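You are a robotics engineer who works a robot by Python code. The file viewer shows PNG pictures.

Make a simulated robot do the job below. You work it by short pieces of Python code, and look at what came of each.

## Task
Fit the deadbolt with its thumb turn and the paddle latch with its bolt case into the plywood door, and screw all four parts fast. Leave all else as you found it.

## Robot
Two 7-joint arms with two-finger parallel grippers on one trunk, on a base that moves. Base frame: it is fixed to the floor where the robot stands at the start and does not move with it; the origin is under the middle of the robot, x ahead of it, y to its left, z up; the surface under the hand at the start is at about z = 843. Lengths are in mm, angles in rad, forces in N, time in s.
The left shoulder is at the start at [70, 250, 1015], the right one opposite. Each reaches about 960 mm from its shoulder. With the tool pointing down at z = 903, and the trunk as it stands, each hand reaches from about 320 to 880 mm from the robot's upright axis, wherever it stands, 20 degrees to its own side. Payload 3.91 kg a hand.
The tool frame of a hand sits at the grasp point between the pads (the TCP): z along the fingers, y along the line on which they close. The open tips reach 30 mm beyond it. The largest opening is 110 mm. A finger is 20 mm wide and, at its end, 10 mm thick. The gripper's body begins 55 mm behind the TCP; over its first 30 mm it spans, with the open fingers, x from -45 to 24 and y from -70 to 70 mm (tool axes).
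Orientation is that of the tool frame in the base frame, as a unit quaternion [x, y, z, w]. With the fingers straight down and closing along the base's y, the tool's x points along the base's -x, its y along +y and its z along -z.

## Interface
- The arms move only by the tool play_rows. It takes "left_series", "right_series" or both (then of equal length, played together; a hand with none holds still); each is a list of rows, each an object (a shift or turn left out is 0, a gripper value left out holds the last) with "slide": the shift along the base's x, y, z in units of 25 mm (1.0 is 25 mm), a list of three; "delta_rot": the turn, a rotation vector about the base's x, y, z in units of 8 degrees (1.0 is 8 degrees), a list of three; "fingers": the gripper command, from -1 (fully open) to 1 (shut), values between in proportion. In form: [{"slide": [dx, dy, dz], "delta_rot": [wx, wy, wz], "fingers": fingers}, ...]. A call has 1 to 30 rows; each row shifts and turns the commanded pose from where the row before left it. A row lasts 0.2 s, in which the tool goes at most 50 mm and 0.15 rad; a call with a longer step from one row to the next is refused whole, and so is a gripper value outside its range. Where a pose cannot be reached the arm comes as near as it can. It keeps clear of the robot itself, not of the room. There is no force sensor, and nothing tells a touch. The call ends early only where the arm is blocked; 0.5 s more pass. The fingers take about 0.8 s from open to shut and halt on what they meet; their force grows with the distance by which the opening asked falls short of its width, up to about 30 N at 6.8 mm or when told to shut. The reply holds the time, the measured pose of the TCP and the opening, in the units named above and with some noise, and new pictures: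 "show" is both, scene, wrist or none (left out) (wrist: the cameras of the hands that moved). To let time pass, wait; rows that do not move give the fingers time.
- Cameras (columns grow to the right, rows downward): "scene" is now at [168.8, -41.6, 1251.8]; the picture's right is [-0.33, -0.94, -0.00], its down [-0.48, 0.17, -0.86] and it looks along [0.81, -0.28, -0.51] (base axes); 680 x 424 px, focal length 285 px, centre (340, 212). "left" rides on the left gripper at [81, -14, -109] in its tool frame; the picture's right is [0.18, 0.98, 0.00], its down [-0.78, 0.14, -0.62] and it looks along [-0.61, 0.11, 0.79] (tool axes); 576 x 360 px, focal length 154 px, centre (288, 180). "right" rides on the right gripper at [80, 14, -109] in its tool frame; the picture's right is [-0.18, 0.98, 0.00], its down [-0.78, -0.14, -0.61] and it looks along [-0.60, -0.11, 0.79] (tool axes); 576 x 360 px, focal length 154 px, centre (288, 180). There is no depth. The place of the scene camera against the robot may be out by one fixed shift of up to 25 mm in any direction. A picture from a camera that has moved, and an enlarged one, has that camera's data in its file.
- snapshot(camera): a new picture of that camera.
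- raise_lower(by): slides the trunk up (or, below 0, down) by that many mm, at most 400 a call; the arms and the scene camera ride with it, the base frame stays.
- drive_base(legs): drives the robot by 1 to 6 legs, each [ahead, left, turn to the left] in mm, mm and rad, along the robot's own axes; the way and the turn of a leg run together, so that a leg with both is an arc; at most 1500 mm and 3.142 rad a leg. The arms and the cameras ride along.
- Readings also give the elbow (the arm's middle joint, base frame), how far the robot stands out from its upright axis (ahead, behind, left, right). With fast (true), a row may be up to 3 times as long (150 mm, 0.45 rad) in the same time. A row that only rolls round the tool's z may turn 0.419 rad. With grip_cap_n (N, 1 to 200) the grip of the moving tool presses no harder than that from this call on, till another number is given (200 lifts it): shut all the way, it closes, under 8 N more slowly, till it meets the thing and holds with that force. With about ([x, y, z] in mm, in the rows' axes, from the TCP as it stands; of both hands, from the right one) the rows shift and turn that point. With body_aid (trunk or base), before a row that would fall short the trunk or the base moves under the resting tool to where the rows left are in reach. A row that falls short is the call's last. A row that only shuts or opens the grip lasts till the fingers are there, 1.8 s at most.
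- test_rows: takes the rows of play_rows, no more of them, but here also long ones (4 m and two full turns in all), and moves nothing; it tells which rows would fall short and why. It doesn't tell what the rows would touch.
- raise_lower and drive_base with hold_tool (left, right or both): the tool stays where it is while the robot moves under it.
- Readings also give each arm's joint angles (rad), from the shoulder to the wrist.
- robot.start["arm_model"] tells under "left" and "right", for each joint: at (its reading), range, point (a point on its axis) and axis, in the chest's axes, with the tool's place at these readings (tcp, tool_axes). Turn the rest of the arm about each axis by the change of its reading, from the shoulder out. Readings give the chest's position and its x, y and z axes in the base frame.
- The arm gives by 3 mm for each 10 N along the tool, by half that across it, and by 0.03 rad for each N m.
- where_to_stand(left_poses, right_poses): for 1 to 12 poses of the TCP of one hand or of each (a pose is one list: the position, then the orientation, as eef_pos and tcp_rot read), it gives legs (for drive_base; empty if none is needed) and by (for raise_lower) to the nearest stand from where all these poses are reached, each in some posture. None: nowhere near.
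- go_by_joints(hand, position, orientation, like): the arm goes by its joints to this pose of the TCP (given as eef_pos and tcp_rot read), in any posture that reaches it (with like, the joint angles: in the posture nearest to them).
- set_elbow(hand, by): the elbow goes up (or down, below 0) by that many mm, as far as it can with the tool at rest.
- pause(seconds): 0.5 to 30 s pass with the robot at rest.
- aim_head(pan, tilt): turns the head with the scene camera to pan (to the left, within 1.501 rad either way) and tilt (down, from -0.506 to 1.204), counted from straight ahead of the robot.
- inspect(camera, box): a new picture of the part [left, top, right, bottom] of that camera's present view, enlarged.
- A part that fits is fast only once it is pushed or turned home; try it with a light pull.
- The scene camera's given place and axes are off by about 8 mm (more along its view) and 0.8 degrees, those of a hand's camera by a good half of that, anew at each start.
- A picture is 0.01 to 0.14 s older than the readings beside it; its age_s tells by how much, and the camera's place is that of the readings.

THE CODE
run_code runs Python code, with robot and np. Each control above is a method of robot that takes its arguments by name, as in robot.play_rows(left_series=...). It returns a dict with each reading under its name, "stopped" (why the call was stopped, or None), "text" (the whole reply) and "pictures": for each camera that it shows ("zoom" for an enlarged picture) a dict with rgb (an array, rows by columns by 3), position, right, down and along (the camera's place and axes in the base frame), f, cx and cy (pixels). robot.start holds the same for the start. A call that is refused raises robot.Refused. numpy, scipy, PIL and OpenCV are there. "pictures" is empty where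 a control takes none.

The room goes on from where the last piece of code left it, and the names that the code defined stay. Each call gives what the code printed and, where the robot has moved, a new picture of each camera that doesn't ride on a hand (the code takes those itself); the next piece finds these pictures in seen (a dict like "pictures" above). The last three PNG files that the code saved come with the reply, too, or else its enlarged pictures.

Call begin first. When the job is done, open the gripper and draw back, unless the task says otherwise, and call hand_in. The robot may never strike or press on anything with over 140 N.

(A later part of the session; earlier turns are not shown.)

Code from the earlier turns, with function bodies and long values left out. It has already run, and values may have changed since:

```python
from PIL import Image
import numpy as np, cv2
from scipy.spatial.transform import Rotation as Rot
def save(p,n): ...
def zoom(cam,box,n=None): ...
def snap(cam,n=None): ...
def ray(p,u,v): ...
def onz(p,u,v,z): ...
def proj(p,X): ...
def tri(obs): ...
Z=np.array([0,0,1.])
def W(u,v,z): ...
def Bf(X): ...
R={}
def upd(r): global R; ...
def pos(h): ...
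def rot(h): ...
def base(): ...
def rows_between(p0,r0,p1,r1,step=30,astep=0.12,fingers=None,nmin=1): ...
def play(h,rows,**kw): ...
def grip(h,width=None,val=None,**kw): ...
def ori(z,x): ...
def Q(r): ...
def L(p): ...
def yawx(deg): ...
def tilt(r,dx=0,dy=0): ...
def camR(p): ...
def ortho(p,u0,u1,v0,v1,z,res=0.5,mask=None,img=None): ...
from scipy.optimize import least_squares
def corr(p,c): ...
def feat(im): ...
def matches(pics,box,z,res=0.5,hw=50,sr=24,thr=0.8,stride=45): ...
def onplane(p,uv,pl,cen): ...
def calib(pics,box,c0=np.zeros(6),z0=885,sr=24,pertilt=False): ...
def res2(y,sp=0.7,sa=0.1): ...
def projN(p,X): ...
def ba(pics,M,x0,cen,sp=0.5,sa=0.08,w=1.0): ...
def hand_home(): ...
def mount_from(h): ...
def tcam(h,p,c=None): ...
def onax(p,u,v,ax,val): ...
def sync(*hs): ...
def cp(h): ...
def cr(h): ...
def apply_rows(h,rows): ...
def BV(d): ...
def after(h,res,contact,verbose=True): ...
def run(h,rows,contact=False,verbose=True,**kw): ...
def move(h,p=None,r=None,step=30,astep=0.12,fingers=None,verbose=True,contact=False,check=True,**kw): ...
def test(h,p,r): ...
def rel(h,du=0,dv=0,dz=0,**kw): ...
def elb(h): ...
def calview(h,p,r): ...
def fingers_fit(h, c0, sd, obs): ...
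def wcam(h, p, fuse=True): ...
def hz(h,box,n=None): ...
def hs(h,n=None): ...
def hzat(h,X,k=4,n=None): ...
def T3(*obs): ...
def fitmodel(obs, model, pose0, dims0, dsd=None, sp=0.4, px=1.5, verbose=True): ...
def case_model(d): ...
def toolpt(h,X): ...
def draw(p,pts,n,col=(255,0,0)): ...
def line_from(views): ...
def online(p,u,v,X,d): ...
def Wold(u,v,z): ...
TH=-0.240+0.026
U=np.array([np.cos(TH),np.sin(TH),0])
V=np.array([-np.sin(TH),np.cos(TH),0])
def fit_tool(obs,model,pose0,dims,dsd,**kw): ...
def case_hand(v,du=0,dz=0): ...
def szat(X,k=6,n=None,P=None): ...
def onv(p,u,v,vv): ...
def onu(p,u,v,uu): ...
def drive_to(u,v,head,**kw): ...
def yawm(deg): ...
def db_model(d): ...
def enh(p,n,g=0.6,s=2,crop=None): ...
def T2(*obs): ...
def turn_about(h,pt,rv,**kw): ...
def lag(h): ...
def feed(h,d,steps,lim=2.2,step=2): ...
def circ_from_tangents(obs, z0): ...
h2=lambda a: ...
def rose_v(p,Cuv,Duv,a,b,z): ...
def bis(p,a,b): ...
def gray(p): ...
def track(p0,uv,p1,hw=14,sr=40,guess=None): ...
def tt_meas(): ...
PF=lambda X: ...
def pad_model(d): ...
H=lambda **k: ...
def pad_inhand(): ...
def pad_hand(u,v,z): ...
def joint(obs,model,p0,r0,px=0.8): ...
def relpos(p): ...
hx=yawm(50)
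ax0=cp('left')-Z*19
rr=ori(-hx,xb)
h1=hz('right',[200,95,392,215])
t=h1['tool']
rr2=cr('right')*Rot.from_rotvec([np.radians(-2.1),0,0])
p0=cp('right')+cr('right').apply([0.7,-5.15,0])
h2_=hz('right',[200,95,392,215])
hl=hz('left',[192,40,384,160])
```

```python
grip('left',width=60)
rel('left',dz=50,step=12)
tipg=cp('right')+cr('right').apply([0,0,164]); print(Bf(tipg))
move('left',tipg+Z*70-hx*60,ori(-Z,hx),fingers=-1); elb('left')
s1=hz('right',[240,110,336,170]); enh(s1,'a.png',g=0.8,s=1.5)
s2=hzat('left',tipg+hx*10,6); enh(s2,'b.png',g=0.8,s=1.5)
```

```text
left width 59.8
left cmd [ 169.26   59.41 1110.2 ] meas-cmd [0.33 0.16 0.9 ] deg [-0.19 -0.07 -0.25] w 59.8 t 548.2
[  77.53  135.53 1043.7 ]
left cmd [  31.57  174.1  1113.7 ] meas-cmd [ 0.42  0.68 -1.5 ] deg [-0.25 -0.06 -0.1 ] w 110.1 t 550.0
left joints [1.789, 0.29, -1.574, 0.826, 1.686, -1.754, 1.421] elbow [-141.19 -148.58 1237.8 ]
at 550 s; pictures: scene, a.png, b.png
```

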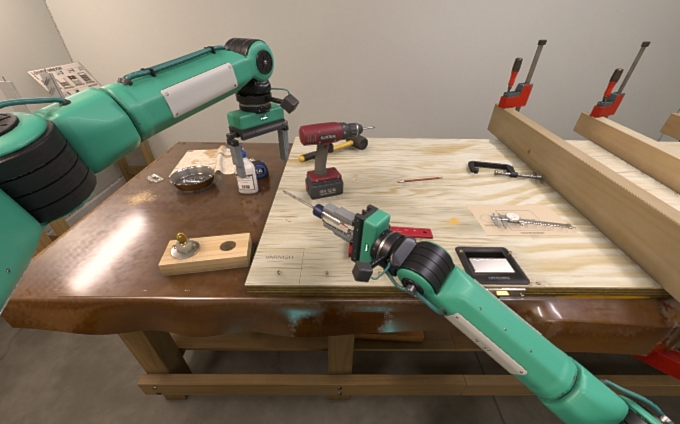

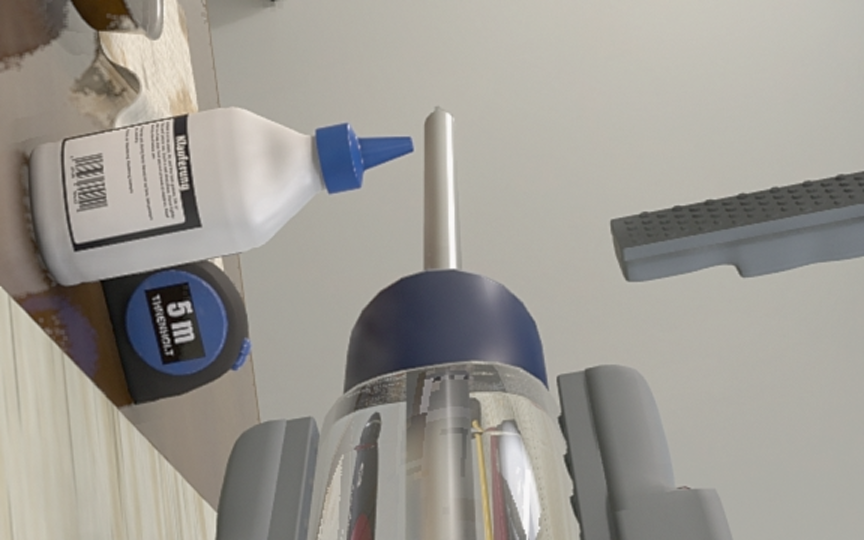

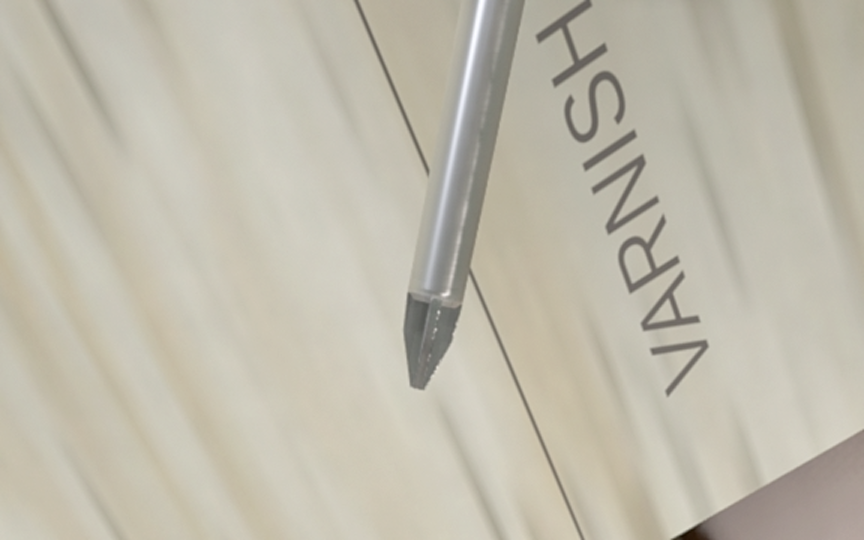

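```python
def roll(h,deg,step=0.4,**kw):
    z=cr(h).apply([0,0,1]); n=int(np.ceil(abs(np.radians(deg))/step))
    rows=[{'delta_rot':[float(x) for x in z*deg/n/8]} for _ in range(n)]
    return run(h,rows,**kw)
BL=None
def lbox(X,k=6,h='left'):
    t=tcam(h,dict(f=153.7,cx=288,cy=180)); uv=proj(t,cr(h).inv().apply(np.array(X)-cp(h)))
    w,hh=576/k,360/k; l=np.clip(uv[0]-w/2,0,576-w); tp=np.clip(uv[1]-hh/2,0,360-hh)
    return [round(l),round(tp),round(l)+round(w),round(tp)+round(hh)]
BL=lbox(tipg+hx*10); RC=[]
for d in (-90,90,90,90,-180):
    roll('right',d,step=0.3,contact=True); upd(robot.pause(seconds=0.5)); print(R['right_joint angles'])
    RC.append((hz('left',BL),cp('right'),cr('right')))
Image.fromarray(np.hstack([p['rgb'][100:330,200:400] for p,_,_ in RC])).resize((2000,460),Image.BICUBIC).save('a.png')
```

```text
right cmd [ 202.99   30.06 1037.8 ] meas-cmd [-1.31  0.56  1.4 ] deg [ 0.34 -0.19 -0.17] w 27.7 t 551.8
[0.815, 0.559, -0.953, 1.955, -2.78, 0.372, -2.531]
right cmd [ 202.99   30.06 1037.8 ] meas-cmd [-1.58  2.24 -0.9 ] deg [-0.01 -0.11 -0.23] w 27.7 t 554.1
[0.518, 0.257, -0.524, 1.957, -2.356, 0.632, -1.73]
right cmd [ 202.99   30.06 1037.8 ] meas-cmd [-0.19  1.52  1.3 ] deg [ 0.28 -0.09 -0.28] w 27.7 t 556.8
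[0.372, -0.166, -0.168, 1.955, -2.32, 0.986, -0.627]
right cmd [ 202.99   30.06 1037.8 ] meas-cmd [0.26 1.31 0.9 ] deg [-0.08 -0.15  0.11] w 27.7 t 559.0
[0.372, -0.157, -0.169, 1.957, -2.314, 0.986, 0.948]
right cmd [ 202.99   30.06 1037.8 ] meas-cmd [-0.02  0.74 -0.  ] deg [ 0.08 -0.25 -0.08] w 27.7 t 562.6
[0.721, 0.496, -0.829, 1.957, -2.599, 0.422, -1.225]
at 563 s; pictures: scene, a.png
```

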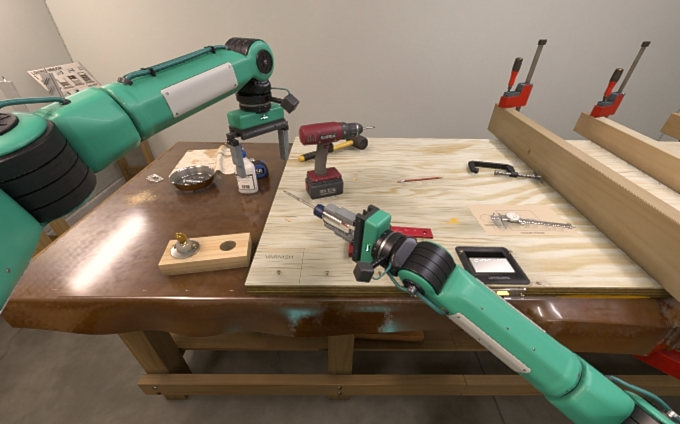

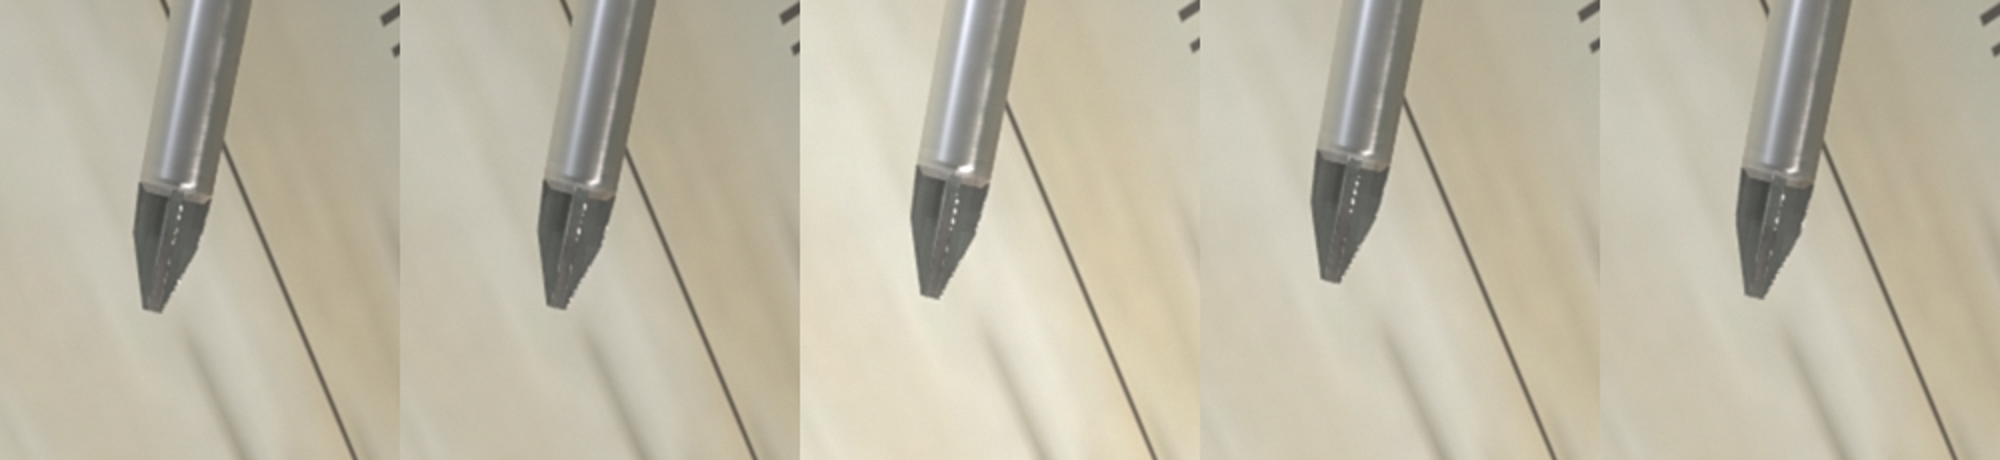

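```python
print([onax(s1['tool'],438/1.5,106/1.5,2,z) for z in (160,164,168)])
uv=[(152,312),(557-400,309),(930-800,298),(1330-1200,283),(1755-1600,298)]
for (p,c,r),(a,b) in zip(RC,uv):
    X=onz(p,200+a/2,100+b/2,c[2]+r.apply([0,0,164])[2]); print(r.inv().apply(X-c),BV(X-c-r.apply([0,0,164])))
X=T3((s1,438/1.5,106/1.5),(s2,418/1.5,388/1.5)); print(toolpt('right',X))
```

```text
[array([  3.05,   0.23, 160.  ]), array([  1.82,   0.04, 164.  ]), array([  0.6 ,  -0.15, 168.  ])]
[ -0.01   0.21 163.84] [-0.01 -0.26  0.  ]
[  0.69   0.01 163.63] [-0.16 -0.77 -0.  ]
[  0.02   1.5  163.47] [ 1.38  0.81 -0.  ]
[  1.72  -0.06 162.42] [ 2.32  0.3  -0.  ]
[  0.23   0.04 162.82] [ 0.76 -0.93 -0.  ]
[  76.5   134.62 1043.12] [0.38, 0.38]
[  1.36  -0.59 164.18]
at 563 s; pictures: none, as the robot has not moved
```

```python
TIP=np.array([1.3,0.3,163.7])
move('left',W(60,20,1130),ori(-Z,yawm(20)))
r=drive_to(100,-840,np.pi/2-0.5)
r=upd(robot.aim_head(pan=0.15,tilt=0.6))
elb('left');elb('right');print(Bf(pos('left')),Bf(pos('right')),BV(cr('right').apply([0,0,1])),BV(cr('right').apply([1,0,0])))
def tippos(h='right'): return cp(h)+cr(h).apply(TIP)
def tip_to(X,r=None,**kw):
    r=cr('right') if r is None else r
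    return move('right',np.array(X)-r.apply(TIP),r,**kw)
rH=ori(V,-U)
test('right',W(420,-60,864)-rH.apply(TIP),rH)
test('left',W(386,70,960),ori(-Z,-V))
```

```text
left cmd [  60.   20. 1130.] meas-cmd [ 0.65 -1.09 -1.2 ] deg [ 0.06  0.1  -0.04] w 110.1 t 564.8
base [ 102.69 -840.37    0.  ] 1.065
left joints [1.834, 0.546, -1.506, 1.532, 1.789, -1.777, 1.37] elbow [ -88.62 -264.76 1240.2 ]
right joints [0.726, 0.496, -0.827, 1.957, -2.597, 0.428, -1.223] elbow [ 631.64 -767.78  888.7 ]
[ 274.28 -226.22 1129.  ] [ 404.05 -284.18 1037.9 ] [-0.36  0.93  0.04] [-0.93 -0.36 -0.  ]
every row is in reach
left hand would fall short: row 5, 6 (row 5: the arm is stretched; short by 53.0 mm and 0.035 rad; no clear posture reaches the last pose from here; it does with the base 200.0 mm ahead and 0.0 to the left; with body_aid the robot looks for a place from which the rows are in reach)
at 569 s; pictures: scene
```

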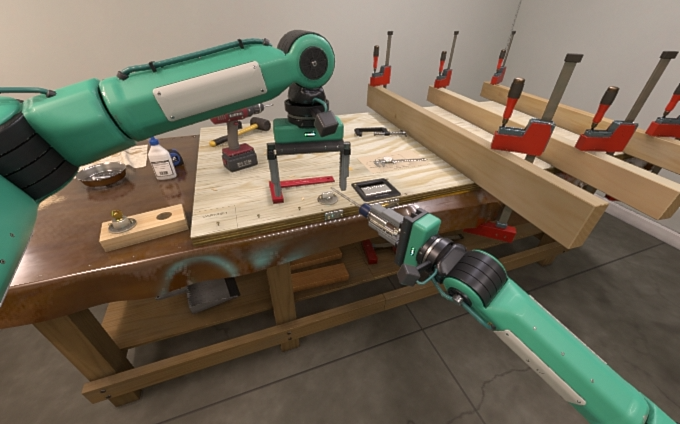

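```python
r=drive_to(150,-820,np.pi/2-0.5)
move('left',W(300,-60,1080),ori(-Z,yawm(-60))); elb('left')
move('left',W(330,-25,955),ori(-Z,yawm(-75))); elb('left')
tip_to(W(420,-70,950),rH); elb('right')
tip_to(W(420,-50,864),rH); elb('right')
s1=hz('right',[240,100,336,160]); enh(s1,'a.png',g=0.7)
s2=hzat('left',W(410,-20,864),6); enh(s2,'b.png',g=0.7)
```

```text
base [ 148.25 -816.45    0.  ] 1.069
left cmd [ 300.  -60. 1080.] meas-cmd [ 0.67 -1.86 -1.  ] deg [ 0.08 -0.21 -0.13] w 110.1 t 573.4
left joints [1.73, 0.503, -1.517, 1.121, 1.639, -1.742, 0.075] elbow [ -23.45 -240.16 1204.  ]
left cmd [330. -25. 955.] meas-cmd [-2.63  0.87 -0.2 ] deg [-0.2  -0.17 -0.22] w 110.1 t 574.9
left joints [1.555, 0.391, -1.543, 0.904, 1.548, -1.574, -0.302] elbow [  24.27 -243.61 1146.8 ]
Traceback (most recent call last):
  File "code123", line 5, in <module>
    tip_to(W(420,-70,950),rH); elb('right')
    ~~~~~~^^^^^^^^^^^^^^^^^^^
  File "code122", line 10, in tip_to
    return move('right',np.array(X)-r.apply(TIP),r,**kw)
  File "code22", line 27, in move
    if not t['text'].startswith('every row'): raise RuntimeError(t['text'])
                                              ^^^^^^^^^^^^^^^^^^^^^^^^^^^^^
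RuntimeError: right hand would fall short: row 2 (row 2: the arm would meet the robot's body; short by 15.0 mm and 0.052 rad; another posture of the arm reaches the last pose; with body_aid the robot looks for a place from which the rows are in reach)
at 575 s; pictures: scene
```

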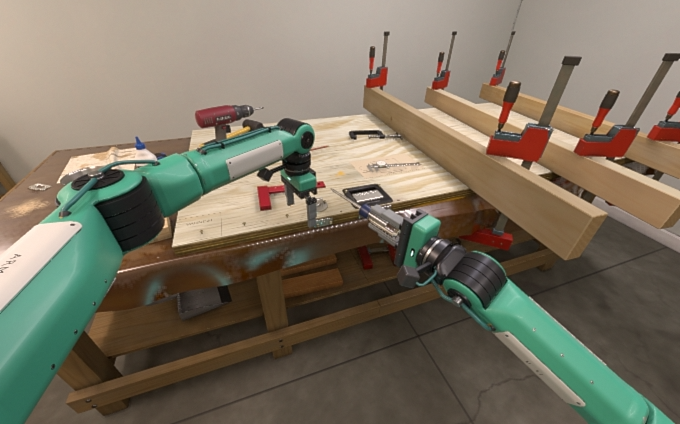

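```python
AM=robot.start['arm_model']
def fk(h,q,world=True):
    a=AM[h]; Rm=np.eye(3); t=np.zeros(3); pts=[]
    for i in range(7):
        p=np.array(a['point'][i]); ax=np.array(a['axis'][i]); ax=ax/np.linalg.norm(ax)
        pts.append(Rm@p+t)
        Ri=Rot.from_rotvec(ax*(q[i]-a['at'][i])).as_matrix(); t=Rm@(p-Ri@p)+t; Rm=Rm@Ri
    P=Rm@np.array(a['tcp'])+t; Rt=Rm@np.array(a['tool_axes']).T
    Cx=np.array(R['chest axes']).T; c=np.array(R['chest position'])
    return Cx@P+c,Rot.from_matrix(Cx@Rt),[Cx@p+c for p in pts]
for h in('left','right'):
    P,Rr,pts=fk(h,R[h+'_joint angles']); print(P-pos(h),np.degrees((Rr*rot(h).inv()).as_rotvec()),pts[3]-R[h+'_elbow'])
def ik(h,p,r,q0,fix=None):
    rg=np.array(AM[h]['range'])
    def rs(q):
        P,Rr,pts=fk(h,q); e=np.r_[(P-p),(Rr*r.inv()).as_rotvec()*300,(q-q0)*0.05]
        if fix is not None: e=np.r_[e,(q[fix[0]]-fix[1])*100]
        return e
    s=least_squares(rs,np.clip(q0,rg[:,0]+1e-3,rg[:,1]-1e-3),bounds=(rg[:,0],rg[:,1]),max_nfev=60)
    return s.x,np.linalg.norm(s.fun[:6])
def postures(h,p,r,n=30,seed=0):
    rg=np.array(AM[h]['range']); rs=np.random.RandomState(seed); out=[]
    for i in range(n):
        q,e=ik(h,p,r,rs.uniform(rg[:,0],rg[:,1]))
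        if e<1: out.append(q)
    out.sort(key=lambda q:fk(h,q)[2][3][2])
    for q in out: print(q,'elbow',Bf(fk(h,q)[2][3]).round())
    return out
elb('right'); print('shoulder',Bf(fk('right',R['right_joint angles'])[2][1]),'wrist',Bf(fk('right',R['right_joint angles'])[2][5]))
o=postures('right',W(420,-15,864)-rH.apply(TIP),rH,40)
```

```text
[-1.25 -2.89  1.29] [ 0.11 -0.22  0.02] [-0.83  3.24 -3.22]
[-2.78 -3.67  0.96] [ 0.27 -0.19 -0.09] [-0.76 -0.02 -1.76]
right joints [0.721, 0.496, -0.827, 1.957, -2.601, 0.422, -1.225] elbow [ 674.51 -742.8   891.6 ]
shoulder [ 399.64 -874.81 1150.32] wrist [ 514.12 -440.91 1033.45]
[ 0.31 -0.12 -0.46  1.54  0.08 -0.29  1.53] elbow [ 416. -729.  778.]
[ 0.31 -0.11 -0.47  1.54  0.07 -0.29  1.55] elbow [ 418. -729.  778.]
[ 0.27 -0.19 -0.38  1.54 -2.86  0.3  -1.91] elbow [ 385. -728.  778.]
[ 0.27 -0.19 -0.38  1.54 -2.86  0.3  -1.91] elbow [ 385. -728.  778.]
[ 0.27 -0.19 -0.38  1.54 -2.86  0.3  -1.91] elbow [ 385. -728.  778.]
[ 0.26 -0.23 -0.33  1.54  0.37 -0.32  1.09] elbow [ 370. -726.  780.]
[ 0.25 -0.24 -0.33  1.54  0.38 -0.32  1.07] elbow [ 367. -726.  780.]
[ 0.25 -0.25 -0.32  1.54 -2.74  0.33 -2.1 ] elbow [ 364. -725.  780.]
[ 0.23 -0.31 -0.25  1.54 -2.63  0.36 -2.3 ] elbow [ 339. -721.  785.]
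[ 0.23 -0.32 -0.24  1.54  0.52 -0.36  0.83] elbow [ 337. -721.  786.]
[ 0.41  0.04 -0.67  1.54  2.76  0.32 -0.92] elbow [ 488. -726.  789.]
[ 0.22 -0.36 -0.19  1.54 -2.56  0.39 -2.43] elbow [ 320. -718.  791.]
[ 0.22 -0.38 -0.17  1.54 -2.54  0.4  -2.47] elbow [ 314. -716.  793.]
[ 0.21 -0.4  -0.15  1.54  0.62 -0.41  0.63] elbow [ 307. -714.  795.]
[ 0.21 -0.4  -0.15  1.54  0.62 -0.41  0.63] elbow [ 307. -714.  795.]
[ 0.21 -0.4  -0.15  1.54 -2.52  0.41 -2.52] elbow [ 307. -714.  795.]
[ 0.45  0.1  -0.75  1.54 -0.5  -0.35  2.42] elbow [ 512. -722.  798.]
[ 0.51  0.15 -0.85  1.54 -0.6  -0.4   2.62] elbow [ 538. -716.  809.]
[ 0.55  0.18 -0.91  1.54  2.49  0.43 -0.41] elbow [ 555. -712.  819.]
[ 0.58  0.21 -0.96  1.54  2.46  0.46 -0.34] elbow [ 566. -708.  826.]
[ 0.61  0.22 -1.    1.54  2.44  0.48 -0.28] elbow [ 575. -705.  833.]
[ 0.68  0.26 -1.1   1.54 -0.73 -0.53  2.99] elbow [ 596. -695.  851.]
[ 0.68  0.26 -1.11  1.54 -0.73 -0.54  3.  ] elbow [ 598. -695.  852.]
[ 0.77  0.3  -1.24  1.54  2.39  0.6  -0.  ] elbow [ 619. -682.  877.]
[ 0.88  0.33 -1.39  1.54 -0.75 -0.68 -3.  ] elbow [ 640. -665.  908.]
[ 1.08  0.34 -1.67  1.54 -0.72 -0.82 -2.78] elbow [ 661. -632.  968.]
[ 1.23  0.31 -1.87  1.54 -0.67 -0.92 -2.63] elbow [ 663. -606. 1014.]
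at 575 s; pictures: none, as the robot has not moved
```

```python
move('left',W(250,-120,1050),ori(-Z,yawm(-60)))
r=upd(robot.raise_lower(by=200)); sync()
r=drive_to(150,-745,np.pi/2-0.38)
elb('right'); print(Bf(pos('right')),Bf(tippos()),Bf(pos('left')))
o=postures('right',W(420,-15,864)-rH.apply(TIP),rH,30)
```

```text
left cmd [ 250. -120. 1050.] meas-cmd [1.03 0.28 1.  ] deg [-0.07 -0.15  0.09] w 110.1 t 576.5
base [ 151.19 -746.63    0.  ] 1.197
right joints [0.726, 0.494, -0.824, 1.96, -2.594, 0.433, -1.227] elbow [ 662.13 -609.08 1087.2 ]
[ 378.03 -157.41 1237.9 ] [ 298.34  -14.54 1243.99] [ 167.68  -42.26 1251.5 ]
[ 0.04 -0.05 -0.3   1.34 -0.38  0.19  1.91] elbow [ 399. -729.  948.]
[ 0.07  0.02 -0.41  1.34  0.17  0.18  1.46] elbow [ 427. -730.  948.]
[ 0.03 -0.09 -0.24  1.34 -0.65  0.21  2.13] elbow [ 382. -727.  949.]
[ 0.03 -0.1  -0.23  1.34 -0.68  0.21  2.16] elbow [ 380. -727.  949.]
[ 0.03 -0.12 -0.21  1.34 -0.78  0.23  2.23] elbow [ 373. -726.  950.]
[ 0.02 -0.13 -0.19  1.34  2.31 -0.24 -0.87] elbow [ 368. -725.  950.]
[ 0.1   0.09 -0.5   1.34 -2.51 -0.21 -2.06] elbow [ 455. -727.  951.]
[ 0.12  0.12 -0.56  1.34 -2.33 -0.24 -2.2 ] elbow [ 468. -725.  953.]
[ 0.16  0.17 -0.64  1.34 -2.1  -0.29 -2.35] elbow [ 490. -721.  957.]
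[ 0.16  0.18 -0.66  1.34 -2.06 -0.3  -2.38] elbow [ 495. -719.  958.]
[ 0.17  0.19 -0.67  1.34  1.09  0.3   0.76] elbow [ 495. -719.  959.]
[ 0.17  0.19 -0.68  1.34  1.12  0.31  0.74] elbow [ 499. -718.  960.]
[ 0.18  0.2  -0.7   1.34 -2.   -0.32 -2.41] elbow [ 503. -717.  961.]
[ 0.19  0.22 -0.73  1.34 -1.95 -0.34 -2.44] elbow [ 509. -715.  963.]
[ 0.21  0.24 -0.77  1.34 -1.88 -0.37 -2.47] elbow [ 520. -711.  966.]
[ 0.37  0.35 -1.07  1.34 -1.58 -0.57 -2.54] elbow [ 575. -680.  994.]
[ 0.44  0.38 -1.19  1.34  1.65  0.65  0.61] elbow [ 593. -665. 1007.]
[ 0.58  0.42 -1.42  1.34  1.8   0.79  0.64] elbow [ 618. -633. 1034.]
[ 0.64  0.42 -1.53  1.34 -1.28 -0.85 -2.48] elbow [ 626. -617. 1048.]
[ 0.68  0.42 -1.59  1.34 -1.25 -0.88 -2.47] elbow [ 630. -608. 1055.]
at 581 s; pictures: scene
```

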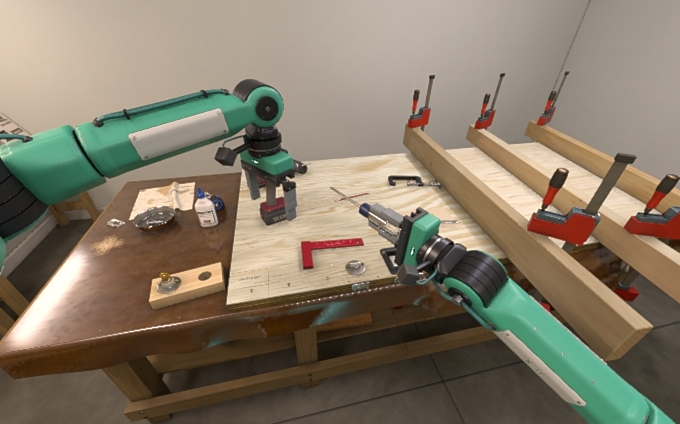

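```python
def whatif(bu,bv,head,cz,fn):
    sv=(R['chest axes'],R['chest position']); a=head+TH
    R['chest axes']=[[np.cos(a),np.sin(a),0],[-np.sin(a),np.cos(a),0],[0,0,1]]; R['chest position']=W(bu,bv,cz)
    try: return fn()
    finally: R['chest axes'],R['chest position']=sv
for bu,bv,hd,cz in [(420,-760,np.pi/2-0.15,1300),(420,-820,np.pi/2-0.2,1150)]:
    print(bu,bv,hd,cz); whatif(bu,bv,hd,cz,lambda: postures('right',W(420,-15,864)-rH.apply(TIP),rH,16))
```

```text
420 -760 1.4207963267948966 1300
[ 0.01 -0.2  -0.6   1.37  1.27  0.47  0.16] elbow [ 590. -695.  911.]
[ 0.22  0.01 -0.96  1.37  1.67  0.78  0.11] elbow [ 677. -632.  913.]
[-0.01 -0.23 -0.55  1.37 -1.95 -0.44 -2.94] elbow [ 577. -701.  914.]
[-0.03 -0.26 -0.51  1.37 -2.03 -0.4  -2.91] elbow [ 566. -706.  917.]
[-0.03 -0.27 -0.5   1.37 -2.05 -0.39 -2.9 ] elbow [ 563. -707.  917.]
[-0.04 -0.29 -0.47  1.37 -2.1  -0.37 -2.87] elbow [ 555. -710.  920.]
[-0.07 -0.36 -0.39  1.37  0.82  0.31  0.41] elbow [ 530. -717.  928.]
[-0.08 -0.38 -0.35  1.37 -2.43 -0.29 -2.65] elbow [ 521. -719.  932.]
[-0.09 -0.4  -0.33  1.37  0.62  0.27  0.55] elbow [ 514. -721.  935.]
[ 0.47  0.12 -1.33  1.37 -1.18 -1.07 -2.94] elbow [ 732. -553.  947.]
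[ 0.66  0.14 -1.62  1.37 -0.97 -1.26 -2.83] elbow [ 748. -493.  987.]
420 -820 1.3707963267948966 1150
[ 0.26 -0.19 -0.73  1.54  2.03  0.62 -0.51] elbow [ 612. -675.  778.]
[ 0.34 -0.11 -0.84  1.54  2.08  0.73 -0.42] elbow [ 647. -651.  782.]
[ 0.15 -0.33 -0.57  1.54 -1.16 -0.46  2.48] elbow [ 556. -704.  782.]
[ 0.35 -0.1  -0.86  1.54  2.09  0.74 -0.41] elbow [ 651. -648.  783.]
[ 0.1  -0.4  -0.49  1.54 -1.16 -0.37  2.39] elbow [ 527. -716.  790.]
[ 0.41 -0.05 -0.94  1.54 -1.02 -0.82  2.8 ] elbow [ 674. -630.  791.]
[ 0.97  0.11 -1.63  1.54 -0.64 -1.29 -3.  ] elbow [ 767. -487.  924.]
[ 0.97  0.11 -1.63  1.54 -0.64 -1.29 -3.  ] elbow [ 767. -487.  924.]
[ 1.04  0.11 -1.72  1.54 -0.58 -1.34 -2.93] elbow [ 767. -471.  948.]
at 581 s; pictures: none, as the robot has not moved
```

```python
move('left',W(0,-100,1250),ori(-Z,yawm(-30)))
qd,e=whatif(420,-780,np.pi/2-0.15,1300,lambda: ik('right',W(420,-60,980)-rH.apply(TIP),rH,np.array([0.4,0.05,-1.1,1.6,1.9,0.9,0.0])))
P,Rr,pts=fk('right',qd); print(qd,e,Bf(P),Bf(pts[3]),Bf(P+Rr.apply(TIP)))
r=upd(robot.go_by_joints(hand='right',position=L(P),orientation=Q(Rr),like=L(qd))); sync(); elb('right'); print(Bf(tippos()),R['right_width'])
```

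```text
left cmd [  -0. -100. 1250.] meas-cmd [-0.02  2.98 -0.9 ] deg [ 0.04 -0.25 -0.45] w 110.1 t 583.0
[ 0.32  0.11 -1.1   1.73  2.05  1.   -0.23] 3.706948210352857e-05 [ 275.4  -202.35 1025.39] [ 482.48 -656.56  973.02] [ 310.54  -42.46 1025.02]
Traceback (most recent call last):
  File "code127", line 5, in <module>
    r=upd(robot.go_by_joints(hand='right',position=L(P),orientation=Q(Rr),like=L(qd))); sync(); elb('right'); print(Bf(tippos()),R['right_width'])
          ~~~~~~~~~~~~~~~~~~^^^^^^^^^^^^^^^^^^^^^^^^^^^^^^^^^^^^^^^^^^^^^^^^^^^^^^^^^
Refused: it found no way there; nothing moved
at 583 s; pictures: scene
```

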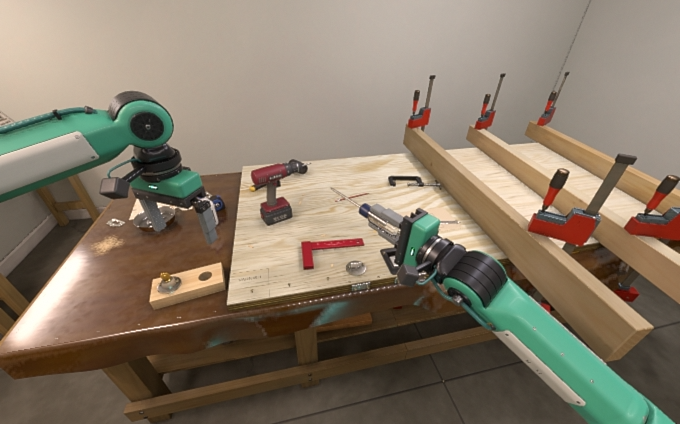

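```python
rU=ori(V,Z)
qd,e=whatif(420,-780,np.pi/2-0.15,1300,lambda: ik('right',W(420,-60,1020)-rU.apply(TIP),rU,np.array([0.5,0.15,-1.1,1.7,-1.1,-1.0,-1.8])))
P,Rr,pts=fk('right',qd); print(qd,e,Bf(P),Bf(pts[3]),Bf(P+Rr.apply(TIP)))
q0=np.array(R['right_joint angles'])
for s in np.linspace(0,1,6):
    a,b,c=fk('right',q0+(qd-q0)*s); print(Bf(a).round(),Bf(a+b.apply(TIP)).round())
r=upd(robot.go_by_joints(hand='right',position=L(P),orientation=Q(Rr),like=L(qd))); sync(); elb('right'); print(Bf(tippos()),R['right_width'])
```

```text
[ 0.41  0.13 -1.14  1.8  -0.99 -1.1  -1.87] 0.00014418354105767925 [ 273.88 -201.84 1064.39] [ 498.61 -631.57  985.38] [ 310.57  -42.3  1065.02]
[ 376. -161. 1240.] [ 296.  -18. 1245.]
[ 308. -186. 1239.] [ 207.  -64. 1282.]
[ 282. -199. 1242.] [ 198.  -83. 1322.]
[ 283. -195. 1220.] [ 242.  -66. 1311.]
[ 287. -188. 1158.] [ 292.  -37. 1221.]
[ 274. -202. 1064.] [ 311.  -42. 1065.]
Traceback (most recent call last):
  File "code128", line 8, in <module>
    r=upd(robot.go_by_joints(hand='right',position=L(P),orientation=Q(Rr),like=L(qd))); sync(); elb('right'); print(Bf(tippos()),R['right_width'])
          ~~~~~~~~~~~~~~~~~~^^^^^^^^^^^^^^^^^^^^^^^^^^^^^^^^^^^^^^^^^^^^^^^^^^^^^^^^^
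Refused: it found no way there; nothing moved
at 583 s; pictures: scene
```

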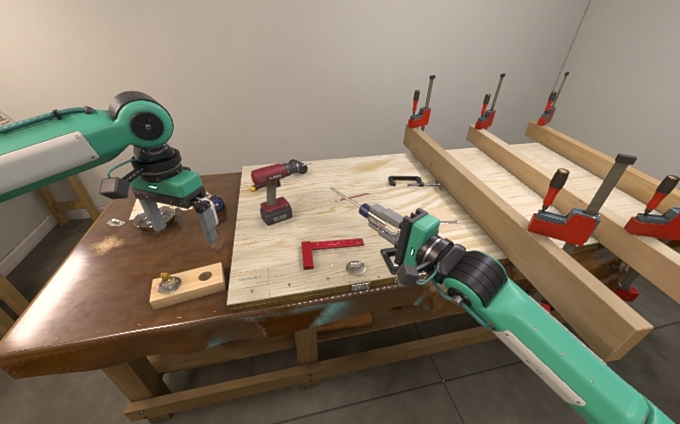

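```python
def to_now(bu,bv,head,cz,p,r):
    Ra=Rot.from_rotvec(Z*(head+TH)); b=base(); Rn=Rot.from_rotvec(Z*b[2]); c=np.array([b[0],b[1],R['chest position'][2]])
    D=Rn*Ra.inv(); return c+D.apply(p-W(bu,bv,cz)),D*r
def rollrows(r,deg,n=None):
    z=r.apply([0,0,1]); n=n or int(np.ceil(abs(deg)/30)); return [{'delta_rot':L(z*deg/n/8)} for _ in range(n)]
for st in [(420,-780,np.pi/2-0.15,1300),(420,-900,np.pi/2-0.15,1200),(420,-900,np.pi/2,1100),(350,-900,np.pi/2+0.2,1100),(400,-950,np.pi/2,1000),(50,-900,np.pi/2-0.3,1100),(-50,-850,np.pi/2-0.5,1100)]:
    p,r_=to_now(*st,W(420,-15,864)-rH.apply(TIP),rH)
    rows=rows_between(cp('right'),cr('right'),p,r_,80,0.3)
    print(st,len(rows),robot.test_rows(right_series=rows)['text'][:330])
```

```text
(420, -780, 1.4207963267948966, 1300) 5 right hand would fall short: row 3, 4, 5 (row 3: the arm would meet the robot's body; short by 37.0 mm and 0.07 rad; another posture of the arm reaches the last pose; with body_aid the robot looks for a place from which the rows are in reach)
(420, -900, 1.4207963267948966, 1200) 4 right hand would fall short: row 2, 3, 4 (row 2: the arm would meet the robot's body; short by 14.0 mm and 0.035 rad; another posture of the arm reaches the last pose; with body_aid the robot looks for a place from which the rows are in reach)
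(420, -900, 1.5707963267948966, 1100) 3 right hand would fall short: row 2, 3 (row 2: the arm would meet the robot's body; short by 38.0 mm and 0.209 rad; another posture of the arm reaches the last pose; with body_aid the robot looks for a place from which the rows are in reach)
(350, -900, 1.7707963267948965, 1100) 4 right hand would fall short: row 3, 4 (row 3: the arm would meet the robot's body; short by 57.0 mm and 0.244 rad; another posture of the arm reaches the last pose; with body_aid the robot looks for a place from which the rows are in reach)
(400, -950, 1.5707963267948966, 1000) 3 right hand would fall short: row 2, 3 (row 2: the arm would meet the robot's body; short by 34.0 mm and 0.192 rad; another posture of the arm reaches the last pose; with body_aid the robot looks for a place from which the rows are in reach)
(50, -900, 1.2707963267948965, 1100) 4 every row is in reach
(-50, -850, 1.0707963267948966, 1100) 4 every row is in reach
at 583 s; pictures: scene
```

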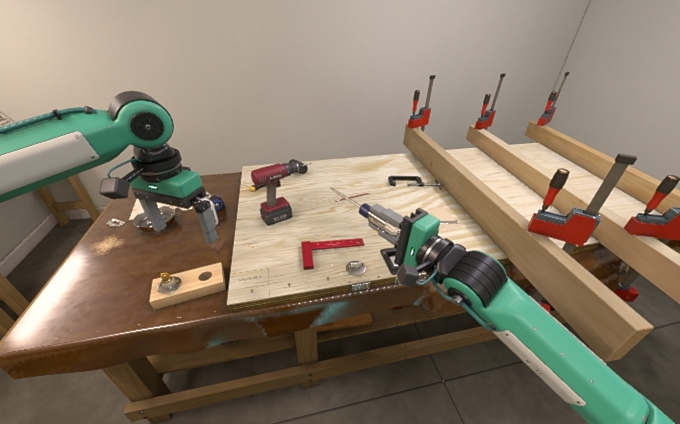

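```python
def jpath_rows(h,qs,n=8):
    q0=np.array(R[h+'_joint angles']); P0,R0_,_=fk(h,q0); rows=[]; pp,rp=P0,R0_
    for q1 in qs:
        for s in np.linspace(0,1,n+1)[1:]:
            P,Rr,_=fk(h,q0+(np.array(q1)-q0)*s); rows+=rows_between(pp,rp,P,Rr,40,0.13); pp,rp=P,Rr
        q0=np.array(q1)
    return rows
q1=np.array([0.75,0.5,-0.9,1.9,-2.45,-0.6,-1.3]); 
qd,e=whatif(400,-850,np.pi/2-0.15,1250,lambda: ik('right',W(420,-60,1020)-rU.apply(TIP),rU,np.array([0.7,0.3,-1.3,1.7,-1.1,-1.0,-1.8]),fix=(1,0.3)))
print(qd,e)
for q in (q1,qd): a,b,c=fk('right',q); print(Bf(a).round(),Bf(a+b.apply(TIP)).round(),Bf(c[3]).round())
rows=jpath_rows('right',[q1,qd],8); print(len(rows)); print(robot.test_rows(right_series=rows[:30])['text'])
```

```text
[ 1.01  0.24 -1.57  1.75 -0.57 -1.37 -1.54] 1.7539469262094536
[ 374. -242. 1364.] [ 297. -181. 1495.] [ 665. -602. 1095.]
[ 310. -139. 1114.] [ 347.   21. 1115.] [ 599. -491. 1138.]
24
every row is in reach
at 583 s; pictures: scene
```

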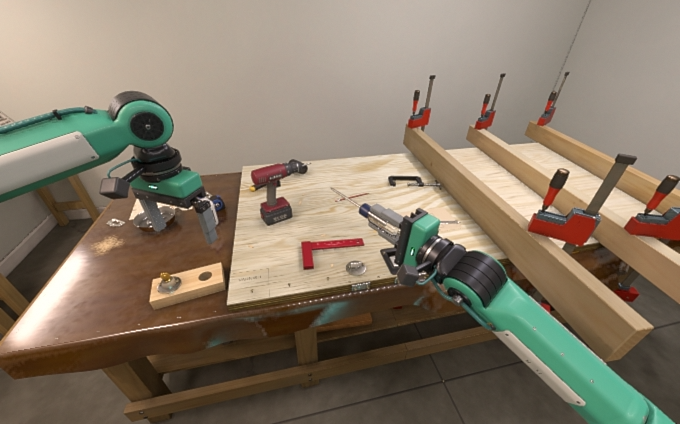

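```python
run('right',jpath_rows('right',[q1],8)); elb('right')
rows=jpath_rows('right',[qd],12); t=robot.test_rows(right_series=rows)['text']; print(len(rows),t)
if t.startswith('every'): run('right',rows); elb('right'); print(Bf(tippos()),BV(cr('right').apply([0,0,1])))
```

```text
right cmd [ 376.62 -239.15 1362.53] meas-cmd [-1.    0.57 -0.23] deg [-0.15 -0.02 -0.1 ] w 27.7 t 585.7
right joints [0.735, 0.487, -0.876, 1.901, -2.485, -0.583, -1.274] elbow [ 660.46 -601.87 1086.  ]
24 every row is in reach
right cmd [ 312.82 -135.19 1111.04] meas-cmd [ 0.33 -1.02  0.36] deg [ 0.    0.06 -0.24] w 27.7 t 591.5
right joints [0.295, -0.079, -0.75, 1.756, -0.902, -0.785, -2.231] elbow [ 412.07 -638.97  970.9 ]
[ 349.89   23.95 1111.5 ] [ 0.22  0.97 -0.01]
at 591 s; pictures: scene
```

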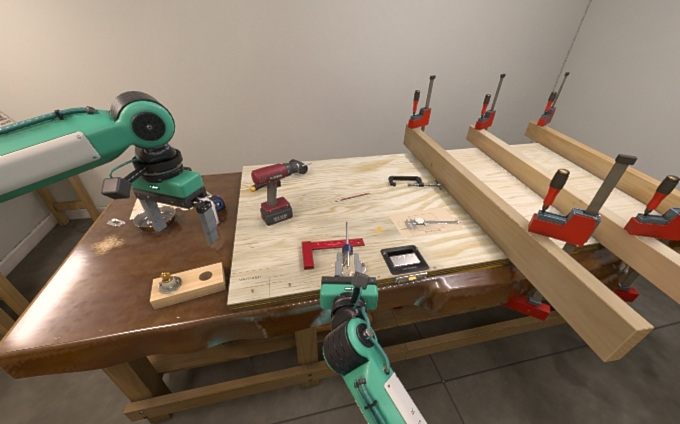

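```python
r=drive_to(400,-850,np.pi/2-0.15)
r=upd(robot.raise_lower(by=-100)); sync(); print(Bf(tippos()),R['chest position'])
r=upd(robot.set_elbow(hand='right',by=100)); sync('right'); elb('right')
tip_to(W(420,-70,930),rU); elb('right')
tip_to(W(420,-50,864),rU); elb('right')
for d in (-60,-90,200,240,270,300):
    print(d,robot.test_rows(right_series=rollrows(rU,d))['text'][:200])
```

```text
base [ 402.33 -854.04    0.  ] 1.427
[ 421.68  -54.95 1013.22] [1138.6, -1492.5, 1248.6]
right joints [0.784, 0.216, -1.323, 1.756, -0.696, -1.237, -1.728] elbow [ 764.79 -547.47  972.  ]
right cmd [ 419.7 -233.7  928.7] meas-cmd [-0.04  1.52  0.1 ] deg [-0.2   0.27  0.15] w 27.7 t 598.9
right joints [0.686, 0.211, -1.382, 1.628, -0.857, -1.182, -1.571] elbow [ 758.45 -576.69  944.8 ]
right cmd [ 419.7 -213.7  862.7] meas-cmd [1.39 1.28 0.6 ] deg [ 0.21 -0.38  0.26] w 27.7 t 600.0
right joints [0.67, 0.171, -1.424, 1.422, -0.958, -1.115, -1.4] elbow [ 744.29 -579.35  937.  ]
-60 every row is in reach
-90 every row is in reach
200 every row is in reach
240 every row is in reach
270 every row is in reach
300 right hand would fall short: row 10 (row 10: the arm would meet the robot's body; short by 1.0 mm and 0.524 rad; another posture of the arm reaches the last pose; with body_aid the robot looks for a p
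at 600 s; pictures: scene
```

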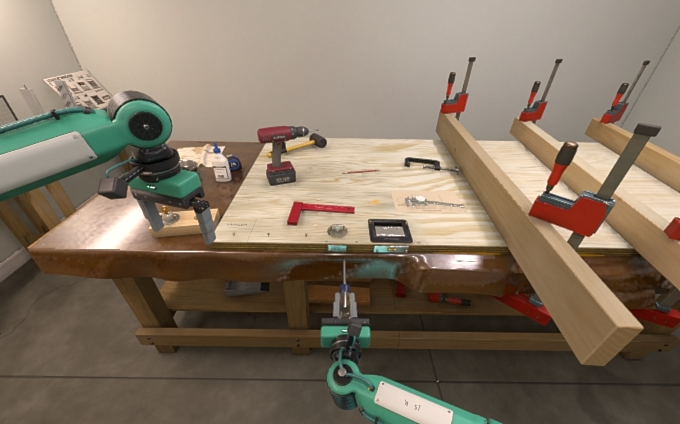

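```python
move('left',W(280,-60,1060),ori(-Z,yawm(-60))); elb('left')
move('left',W(335,-25,955),ori(-Z,yawm(-75))); elb('left')
tip_to(W(420,-35,864),rU)
s1=hz('right',[240,100,336,160]); enh(s1,'a.png',g=0.7)
s2=hzat('left',W(410,-20,864),6); enh(s2,'b.png',g=0.7)
```

```text
left cmd [ 280.  -60. 1060.] meas-cmd [ 1.35  0.9  -1.4 ] deg [ 0.04 -0.11  0.21] w 110.1 t 602.5
left joints [1.562, 0.464, -1.538, 1.023, 1.548, -1.587, -0.339] elbow [  56.58 -358.87 1242.2 ]
left cmd [335. -25. 955.] meas-cmd [ 0.07  2.64 -0.9 ] deg [ 0.08  0.14 -0.22] w 110.1 t 604.1
left joints [1.443, 0.216, -1.593, 0.637, 1.532, -1.436, -0.742] elbow [ 154.64 -350.97 1197.5 ]
right cmd [ 419.7 -198.7  862.7] meas-cmd [0.45 1.93 1.3 ] deg [ 0.14 -0.22 -0.03] w 27.7 t 605.3
at 605 s; pictures: scene, a.png, b.png
```

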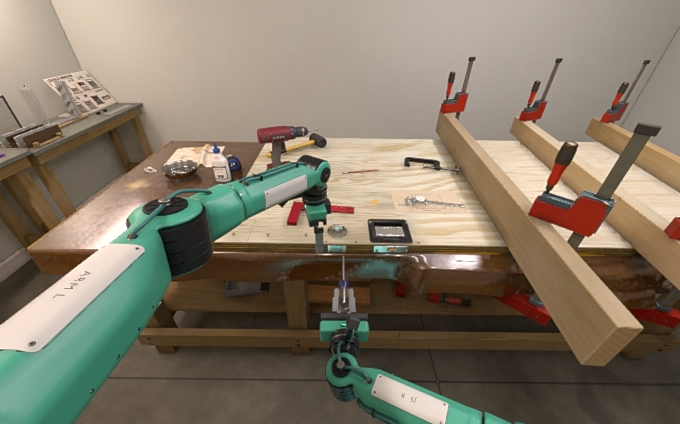

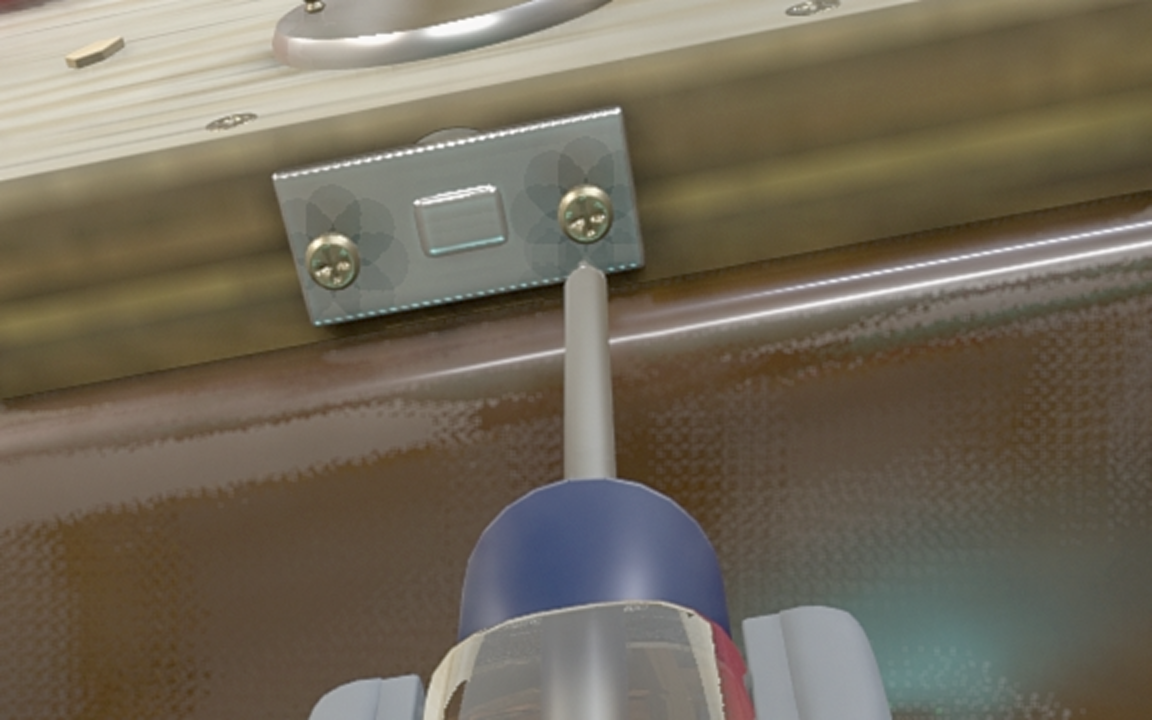

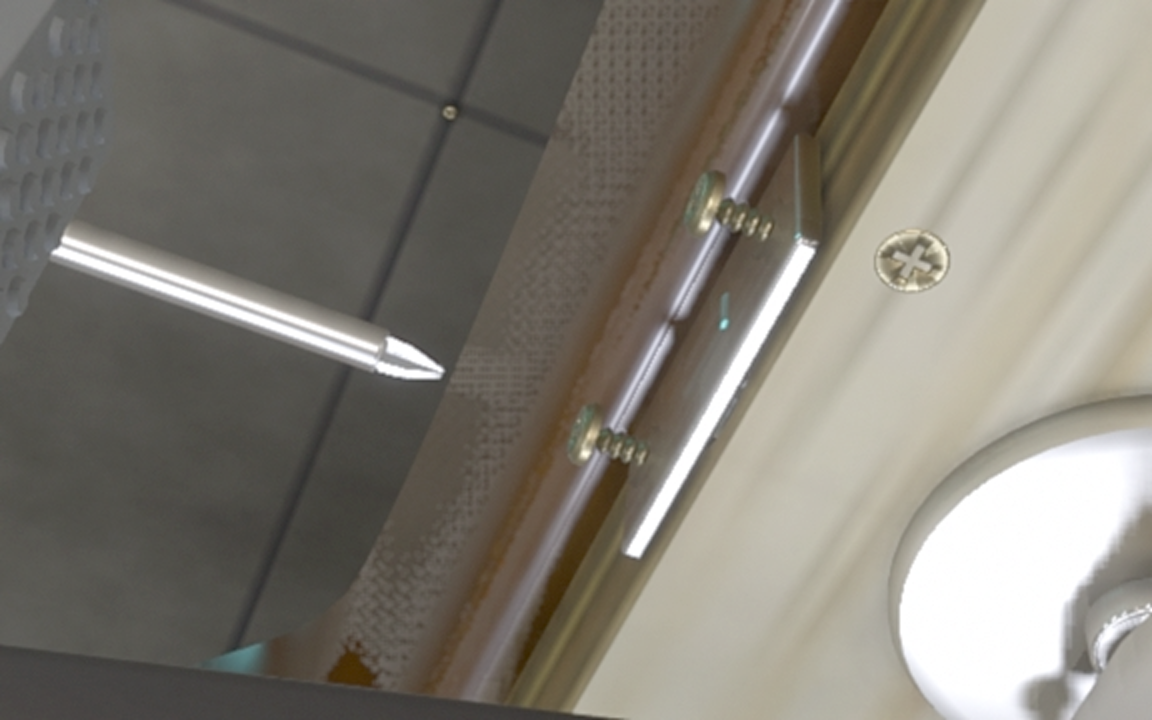

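```python
hd=T2((s1,586,217),(s2,574,432)); hd2=T2((s1,331,266),(s2,692,201)); tp=T2((s1,585,261),(s2,443,374)); print('tip model',Bf(tippos()),'head-tip',BV(hd-tp))
print([T2((s1,620,107),(s2,638,558)),T2((s1,274,175),(s2,817,243))][0]*0)
enh(s1,'a.png',g=0.7,s=8,crop=(260,75,330,145))
```

```text
[419.34 -15.53 866.66] [0.27, 0.27]
[378.32 -15.8  866.66] [0.14, 0.14]
[418.69 -34.64 865.61] [0.61, 0.61]
tip model [420.13 -34.52 864.42] head-tip [ 0.65 19.11  1.04]
[426.89  -2.22 878.37] [0.36, 0.36]
[370.47  -2.59 878.4 ] [0.27, 0.27]
[ 0. -0.  0.]
at 605 s; pictures: a.png
```

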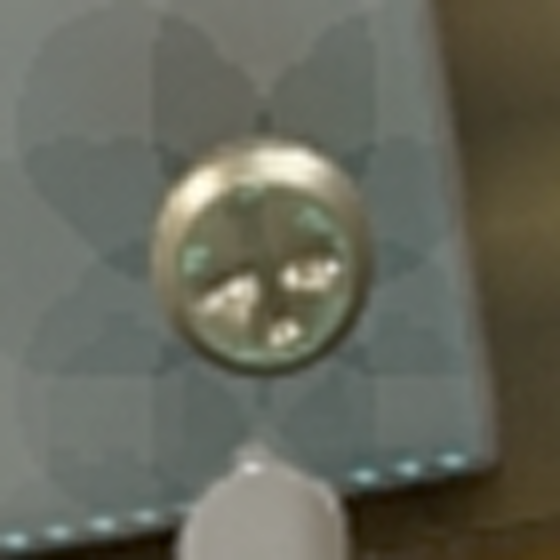

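```python
def duo(X,n='a.png',g=0.7,sz=60,s=5):
    a=hz('right',[240,100,336,160]); b=hzat('left',X,6)
    ua=np.array([292,125]); ub=proj(b,X).round().astype(int)
    def cut(p,c):
        im=cv2.copyMakeBorder(p['rgb'],200,200,200,200,cv2.BORDER_CONSTANT)[c[1]+200-sz:c[1]+200+sz,c[0]+200-sz:c[0]+200+sz]
        return cv2.resize((255*(im/255.)**g).astype(np.uint8),None,fx=s,fy=s,interpolation=cv2.INTER_CUBIC)
    im=np.hstack([cut(a,ua),cut(b,ub)])
    if n: Image.fromarray(im).save(n)
    a['f_']=lambda x,y:(a,ua[0]-sz+x/s,ua[1]-sz+y/s); b['f_']=lambda x,y:(b,ub[0]-sz+(x-2*sz*s)/s,ub[1]-sz+y/s); a['im']=im
    return a,b
rel('right',du=0.65,dv=16,dz=1.0,step=4,contact=True)
a,b=duo(hd)
```

```text
right cmd [ 420.46 -182.22  864.03] meas-cmd [-1.8  -0.65 -0.03] deg [ 0.12 -0.28  0.09] w 27.7 t 607.1
at 607 s; pictures: scene, a.png
```

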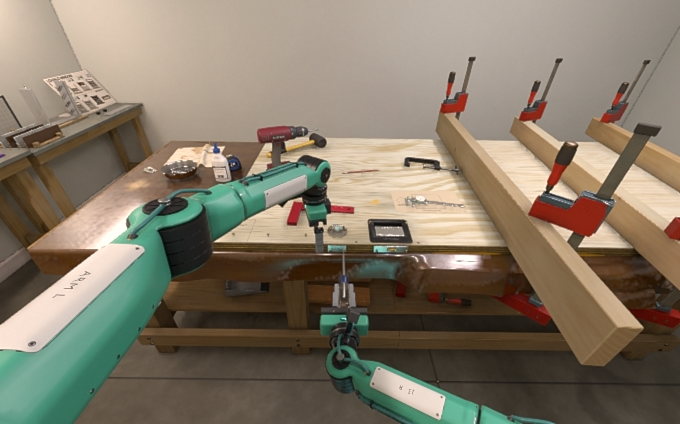

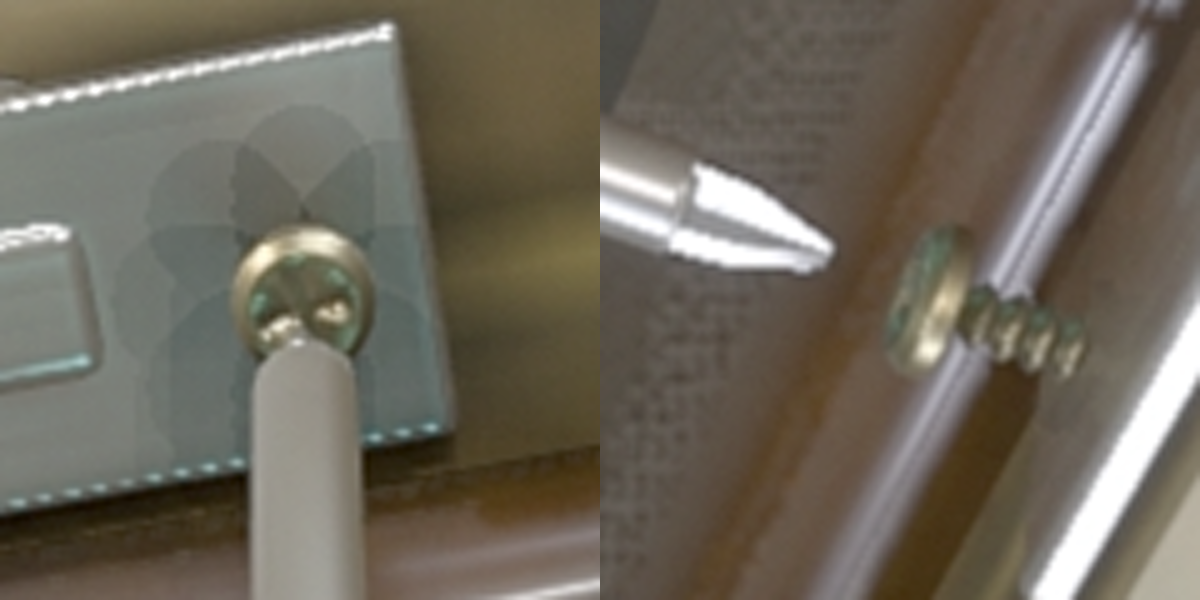

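```python
hd=T3(a['f_'](305,306),b['f_'](903,293)); tp=T3(a['f_'](301,327),b['f_'](833,254)); d=BV(hd-tp); print(d)
rel('right',du=d[0],dz=d[2],dv=d[1]-1,contact=True)
a,b=duo(hd,'a.png')
for s in (3,2,2): rel('right',dv=s,step=1.5,contact=True)
a,b=duo(hd,'b.png')
```

```text
[419.7  -15.29 866.34] [0.46, 0.46]
[419.22 -19.58 866.25] [0.76, 0.76]
[0.48 4.29 0.09]
right cmd [ 420.94 -178.92  864.12] meas-cmd [-0.96 -1.09  0.18] deg [ 0.07 -0.34  0.16] w 27.7 t 607.6
right cmd [ 420.94 -175.92  864.12] meas-cmd [-0.58 -2.07  0.38] deg [ 0.05 -0.22  0.27] w 27.7 t 608.7
right cmd [ 420.94 -173.92  864.12] meas-cmd [-1.03 -3.86 -0.02] deg [ 0.12 -0.28  0.09] w 27.7 t 609.3
right cmd [ 420.94 -171.92  864.12] meas-cmd [-2.24 -4.08 -0.02] deg [ 0.28 -0.2   0.04] w 27.7 t 609.9
at 610 s; pictures: scene, a.png, b.png
```

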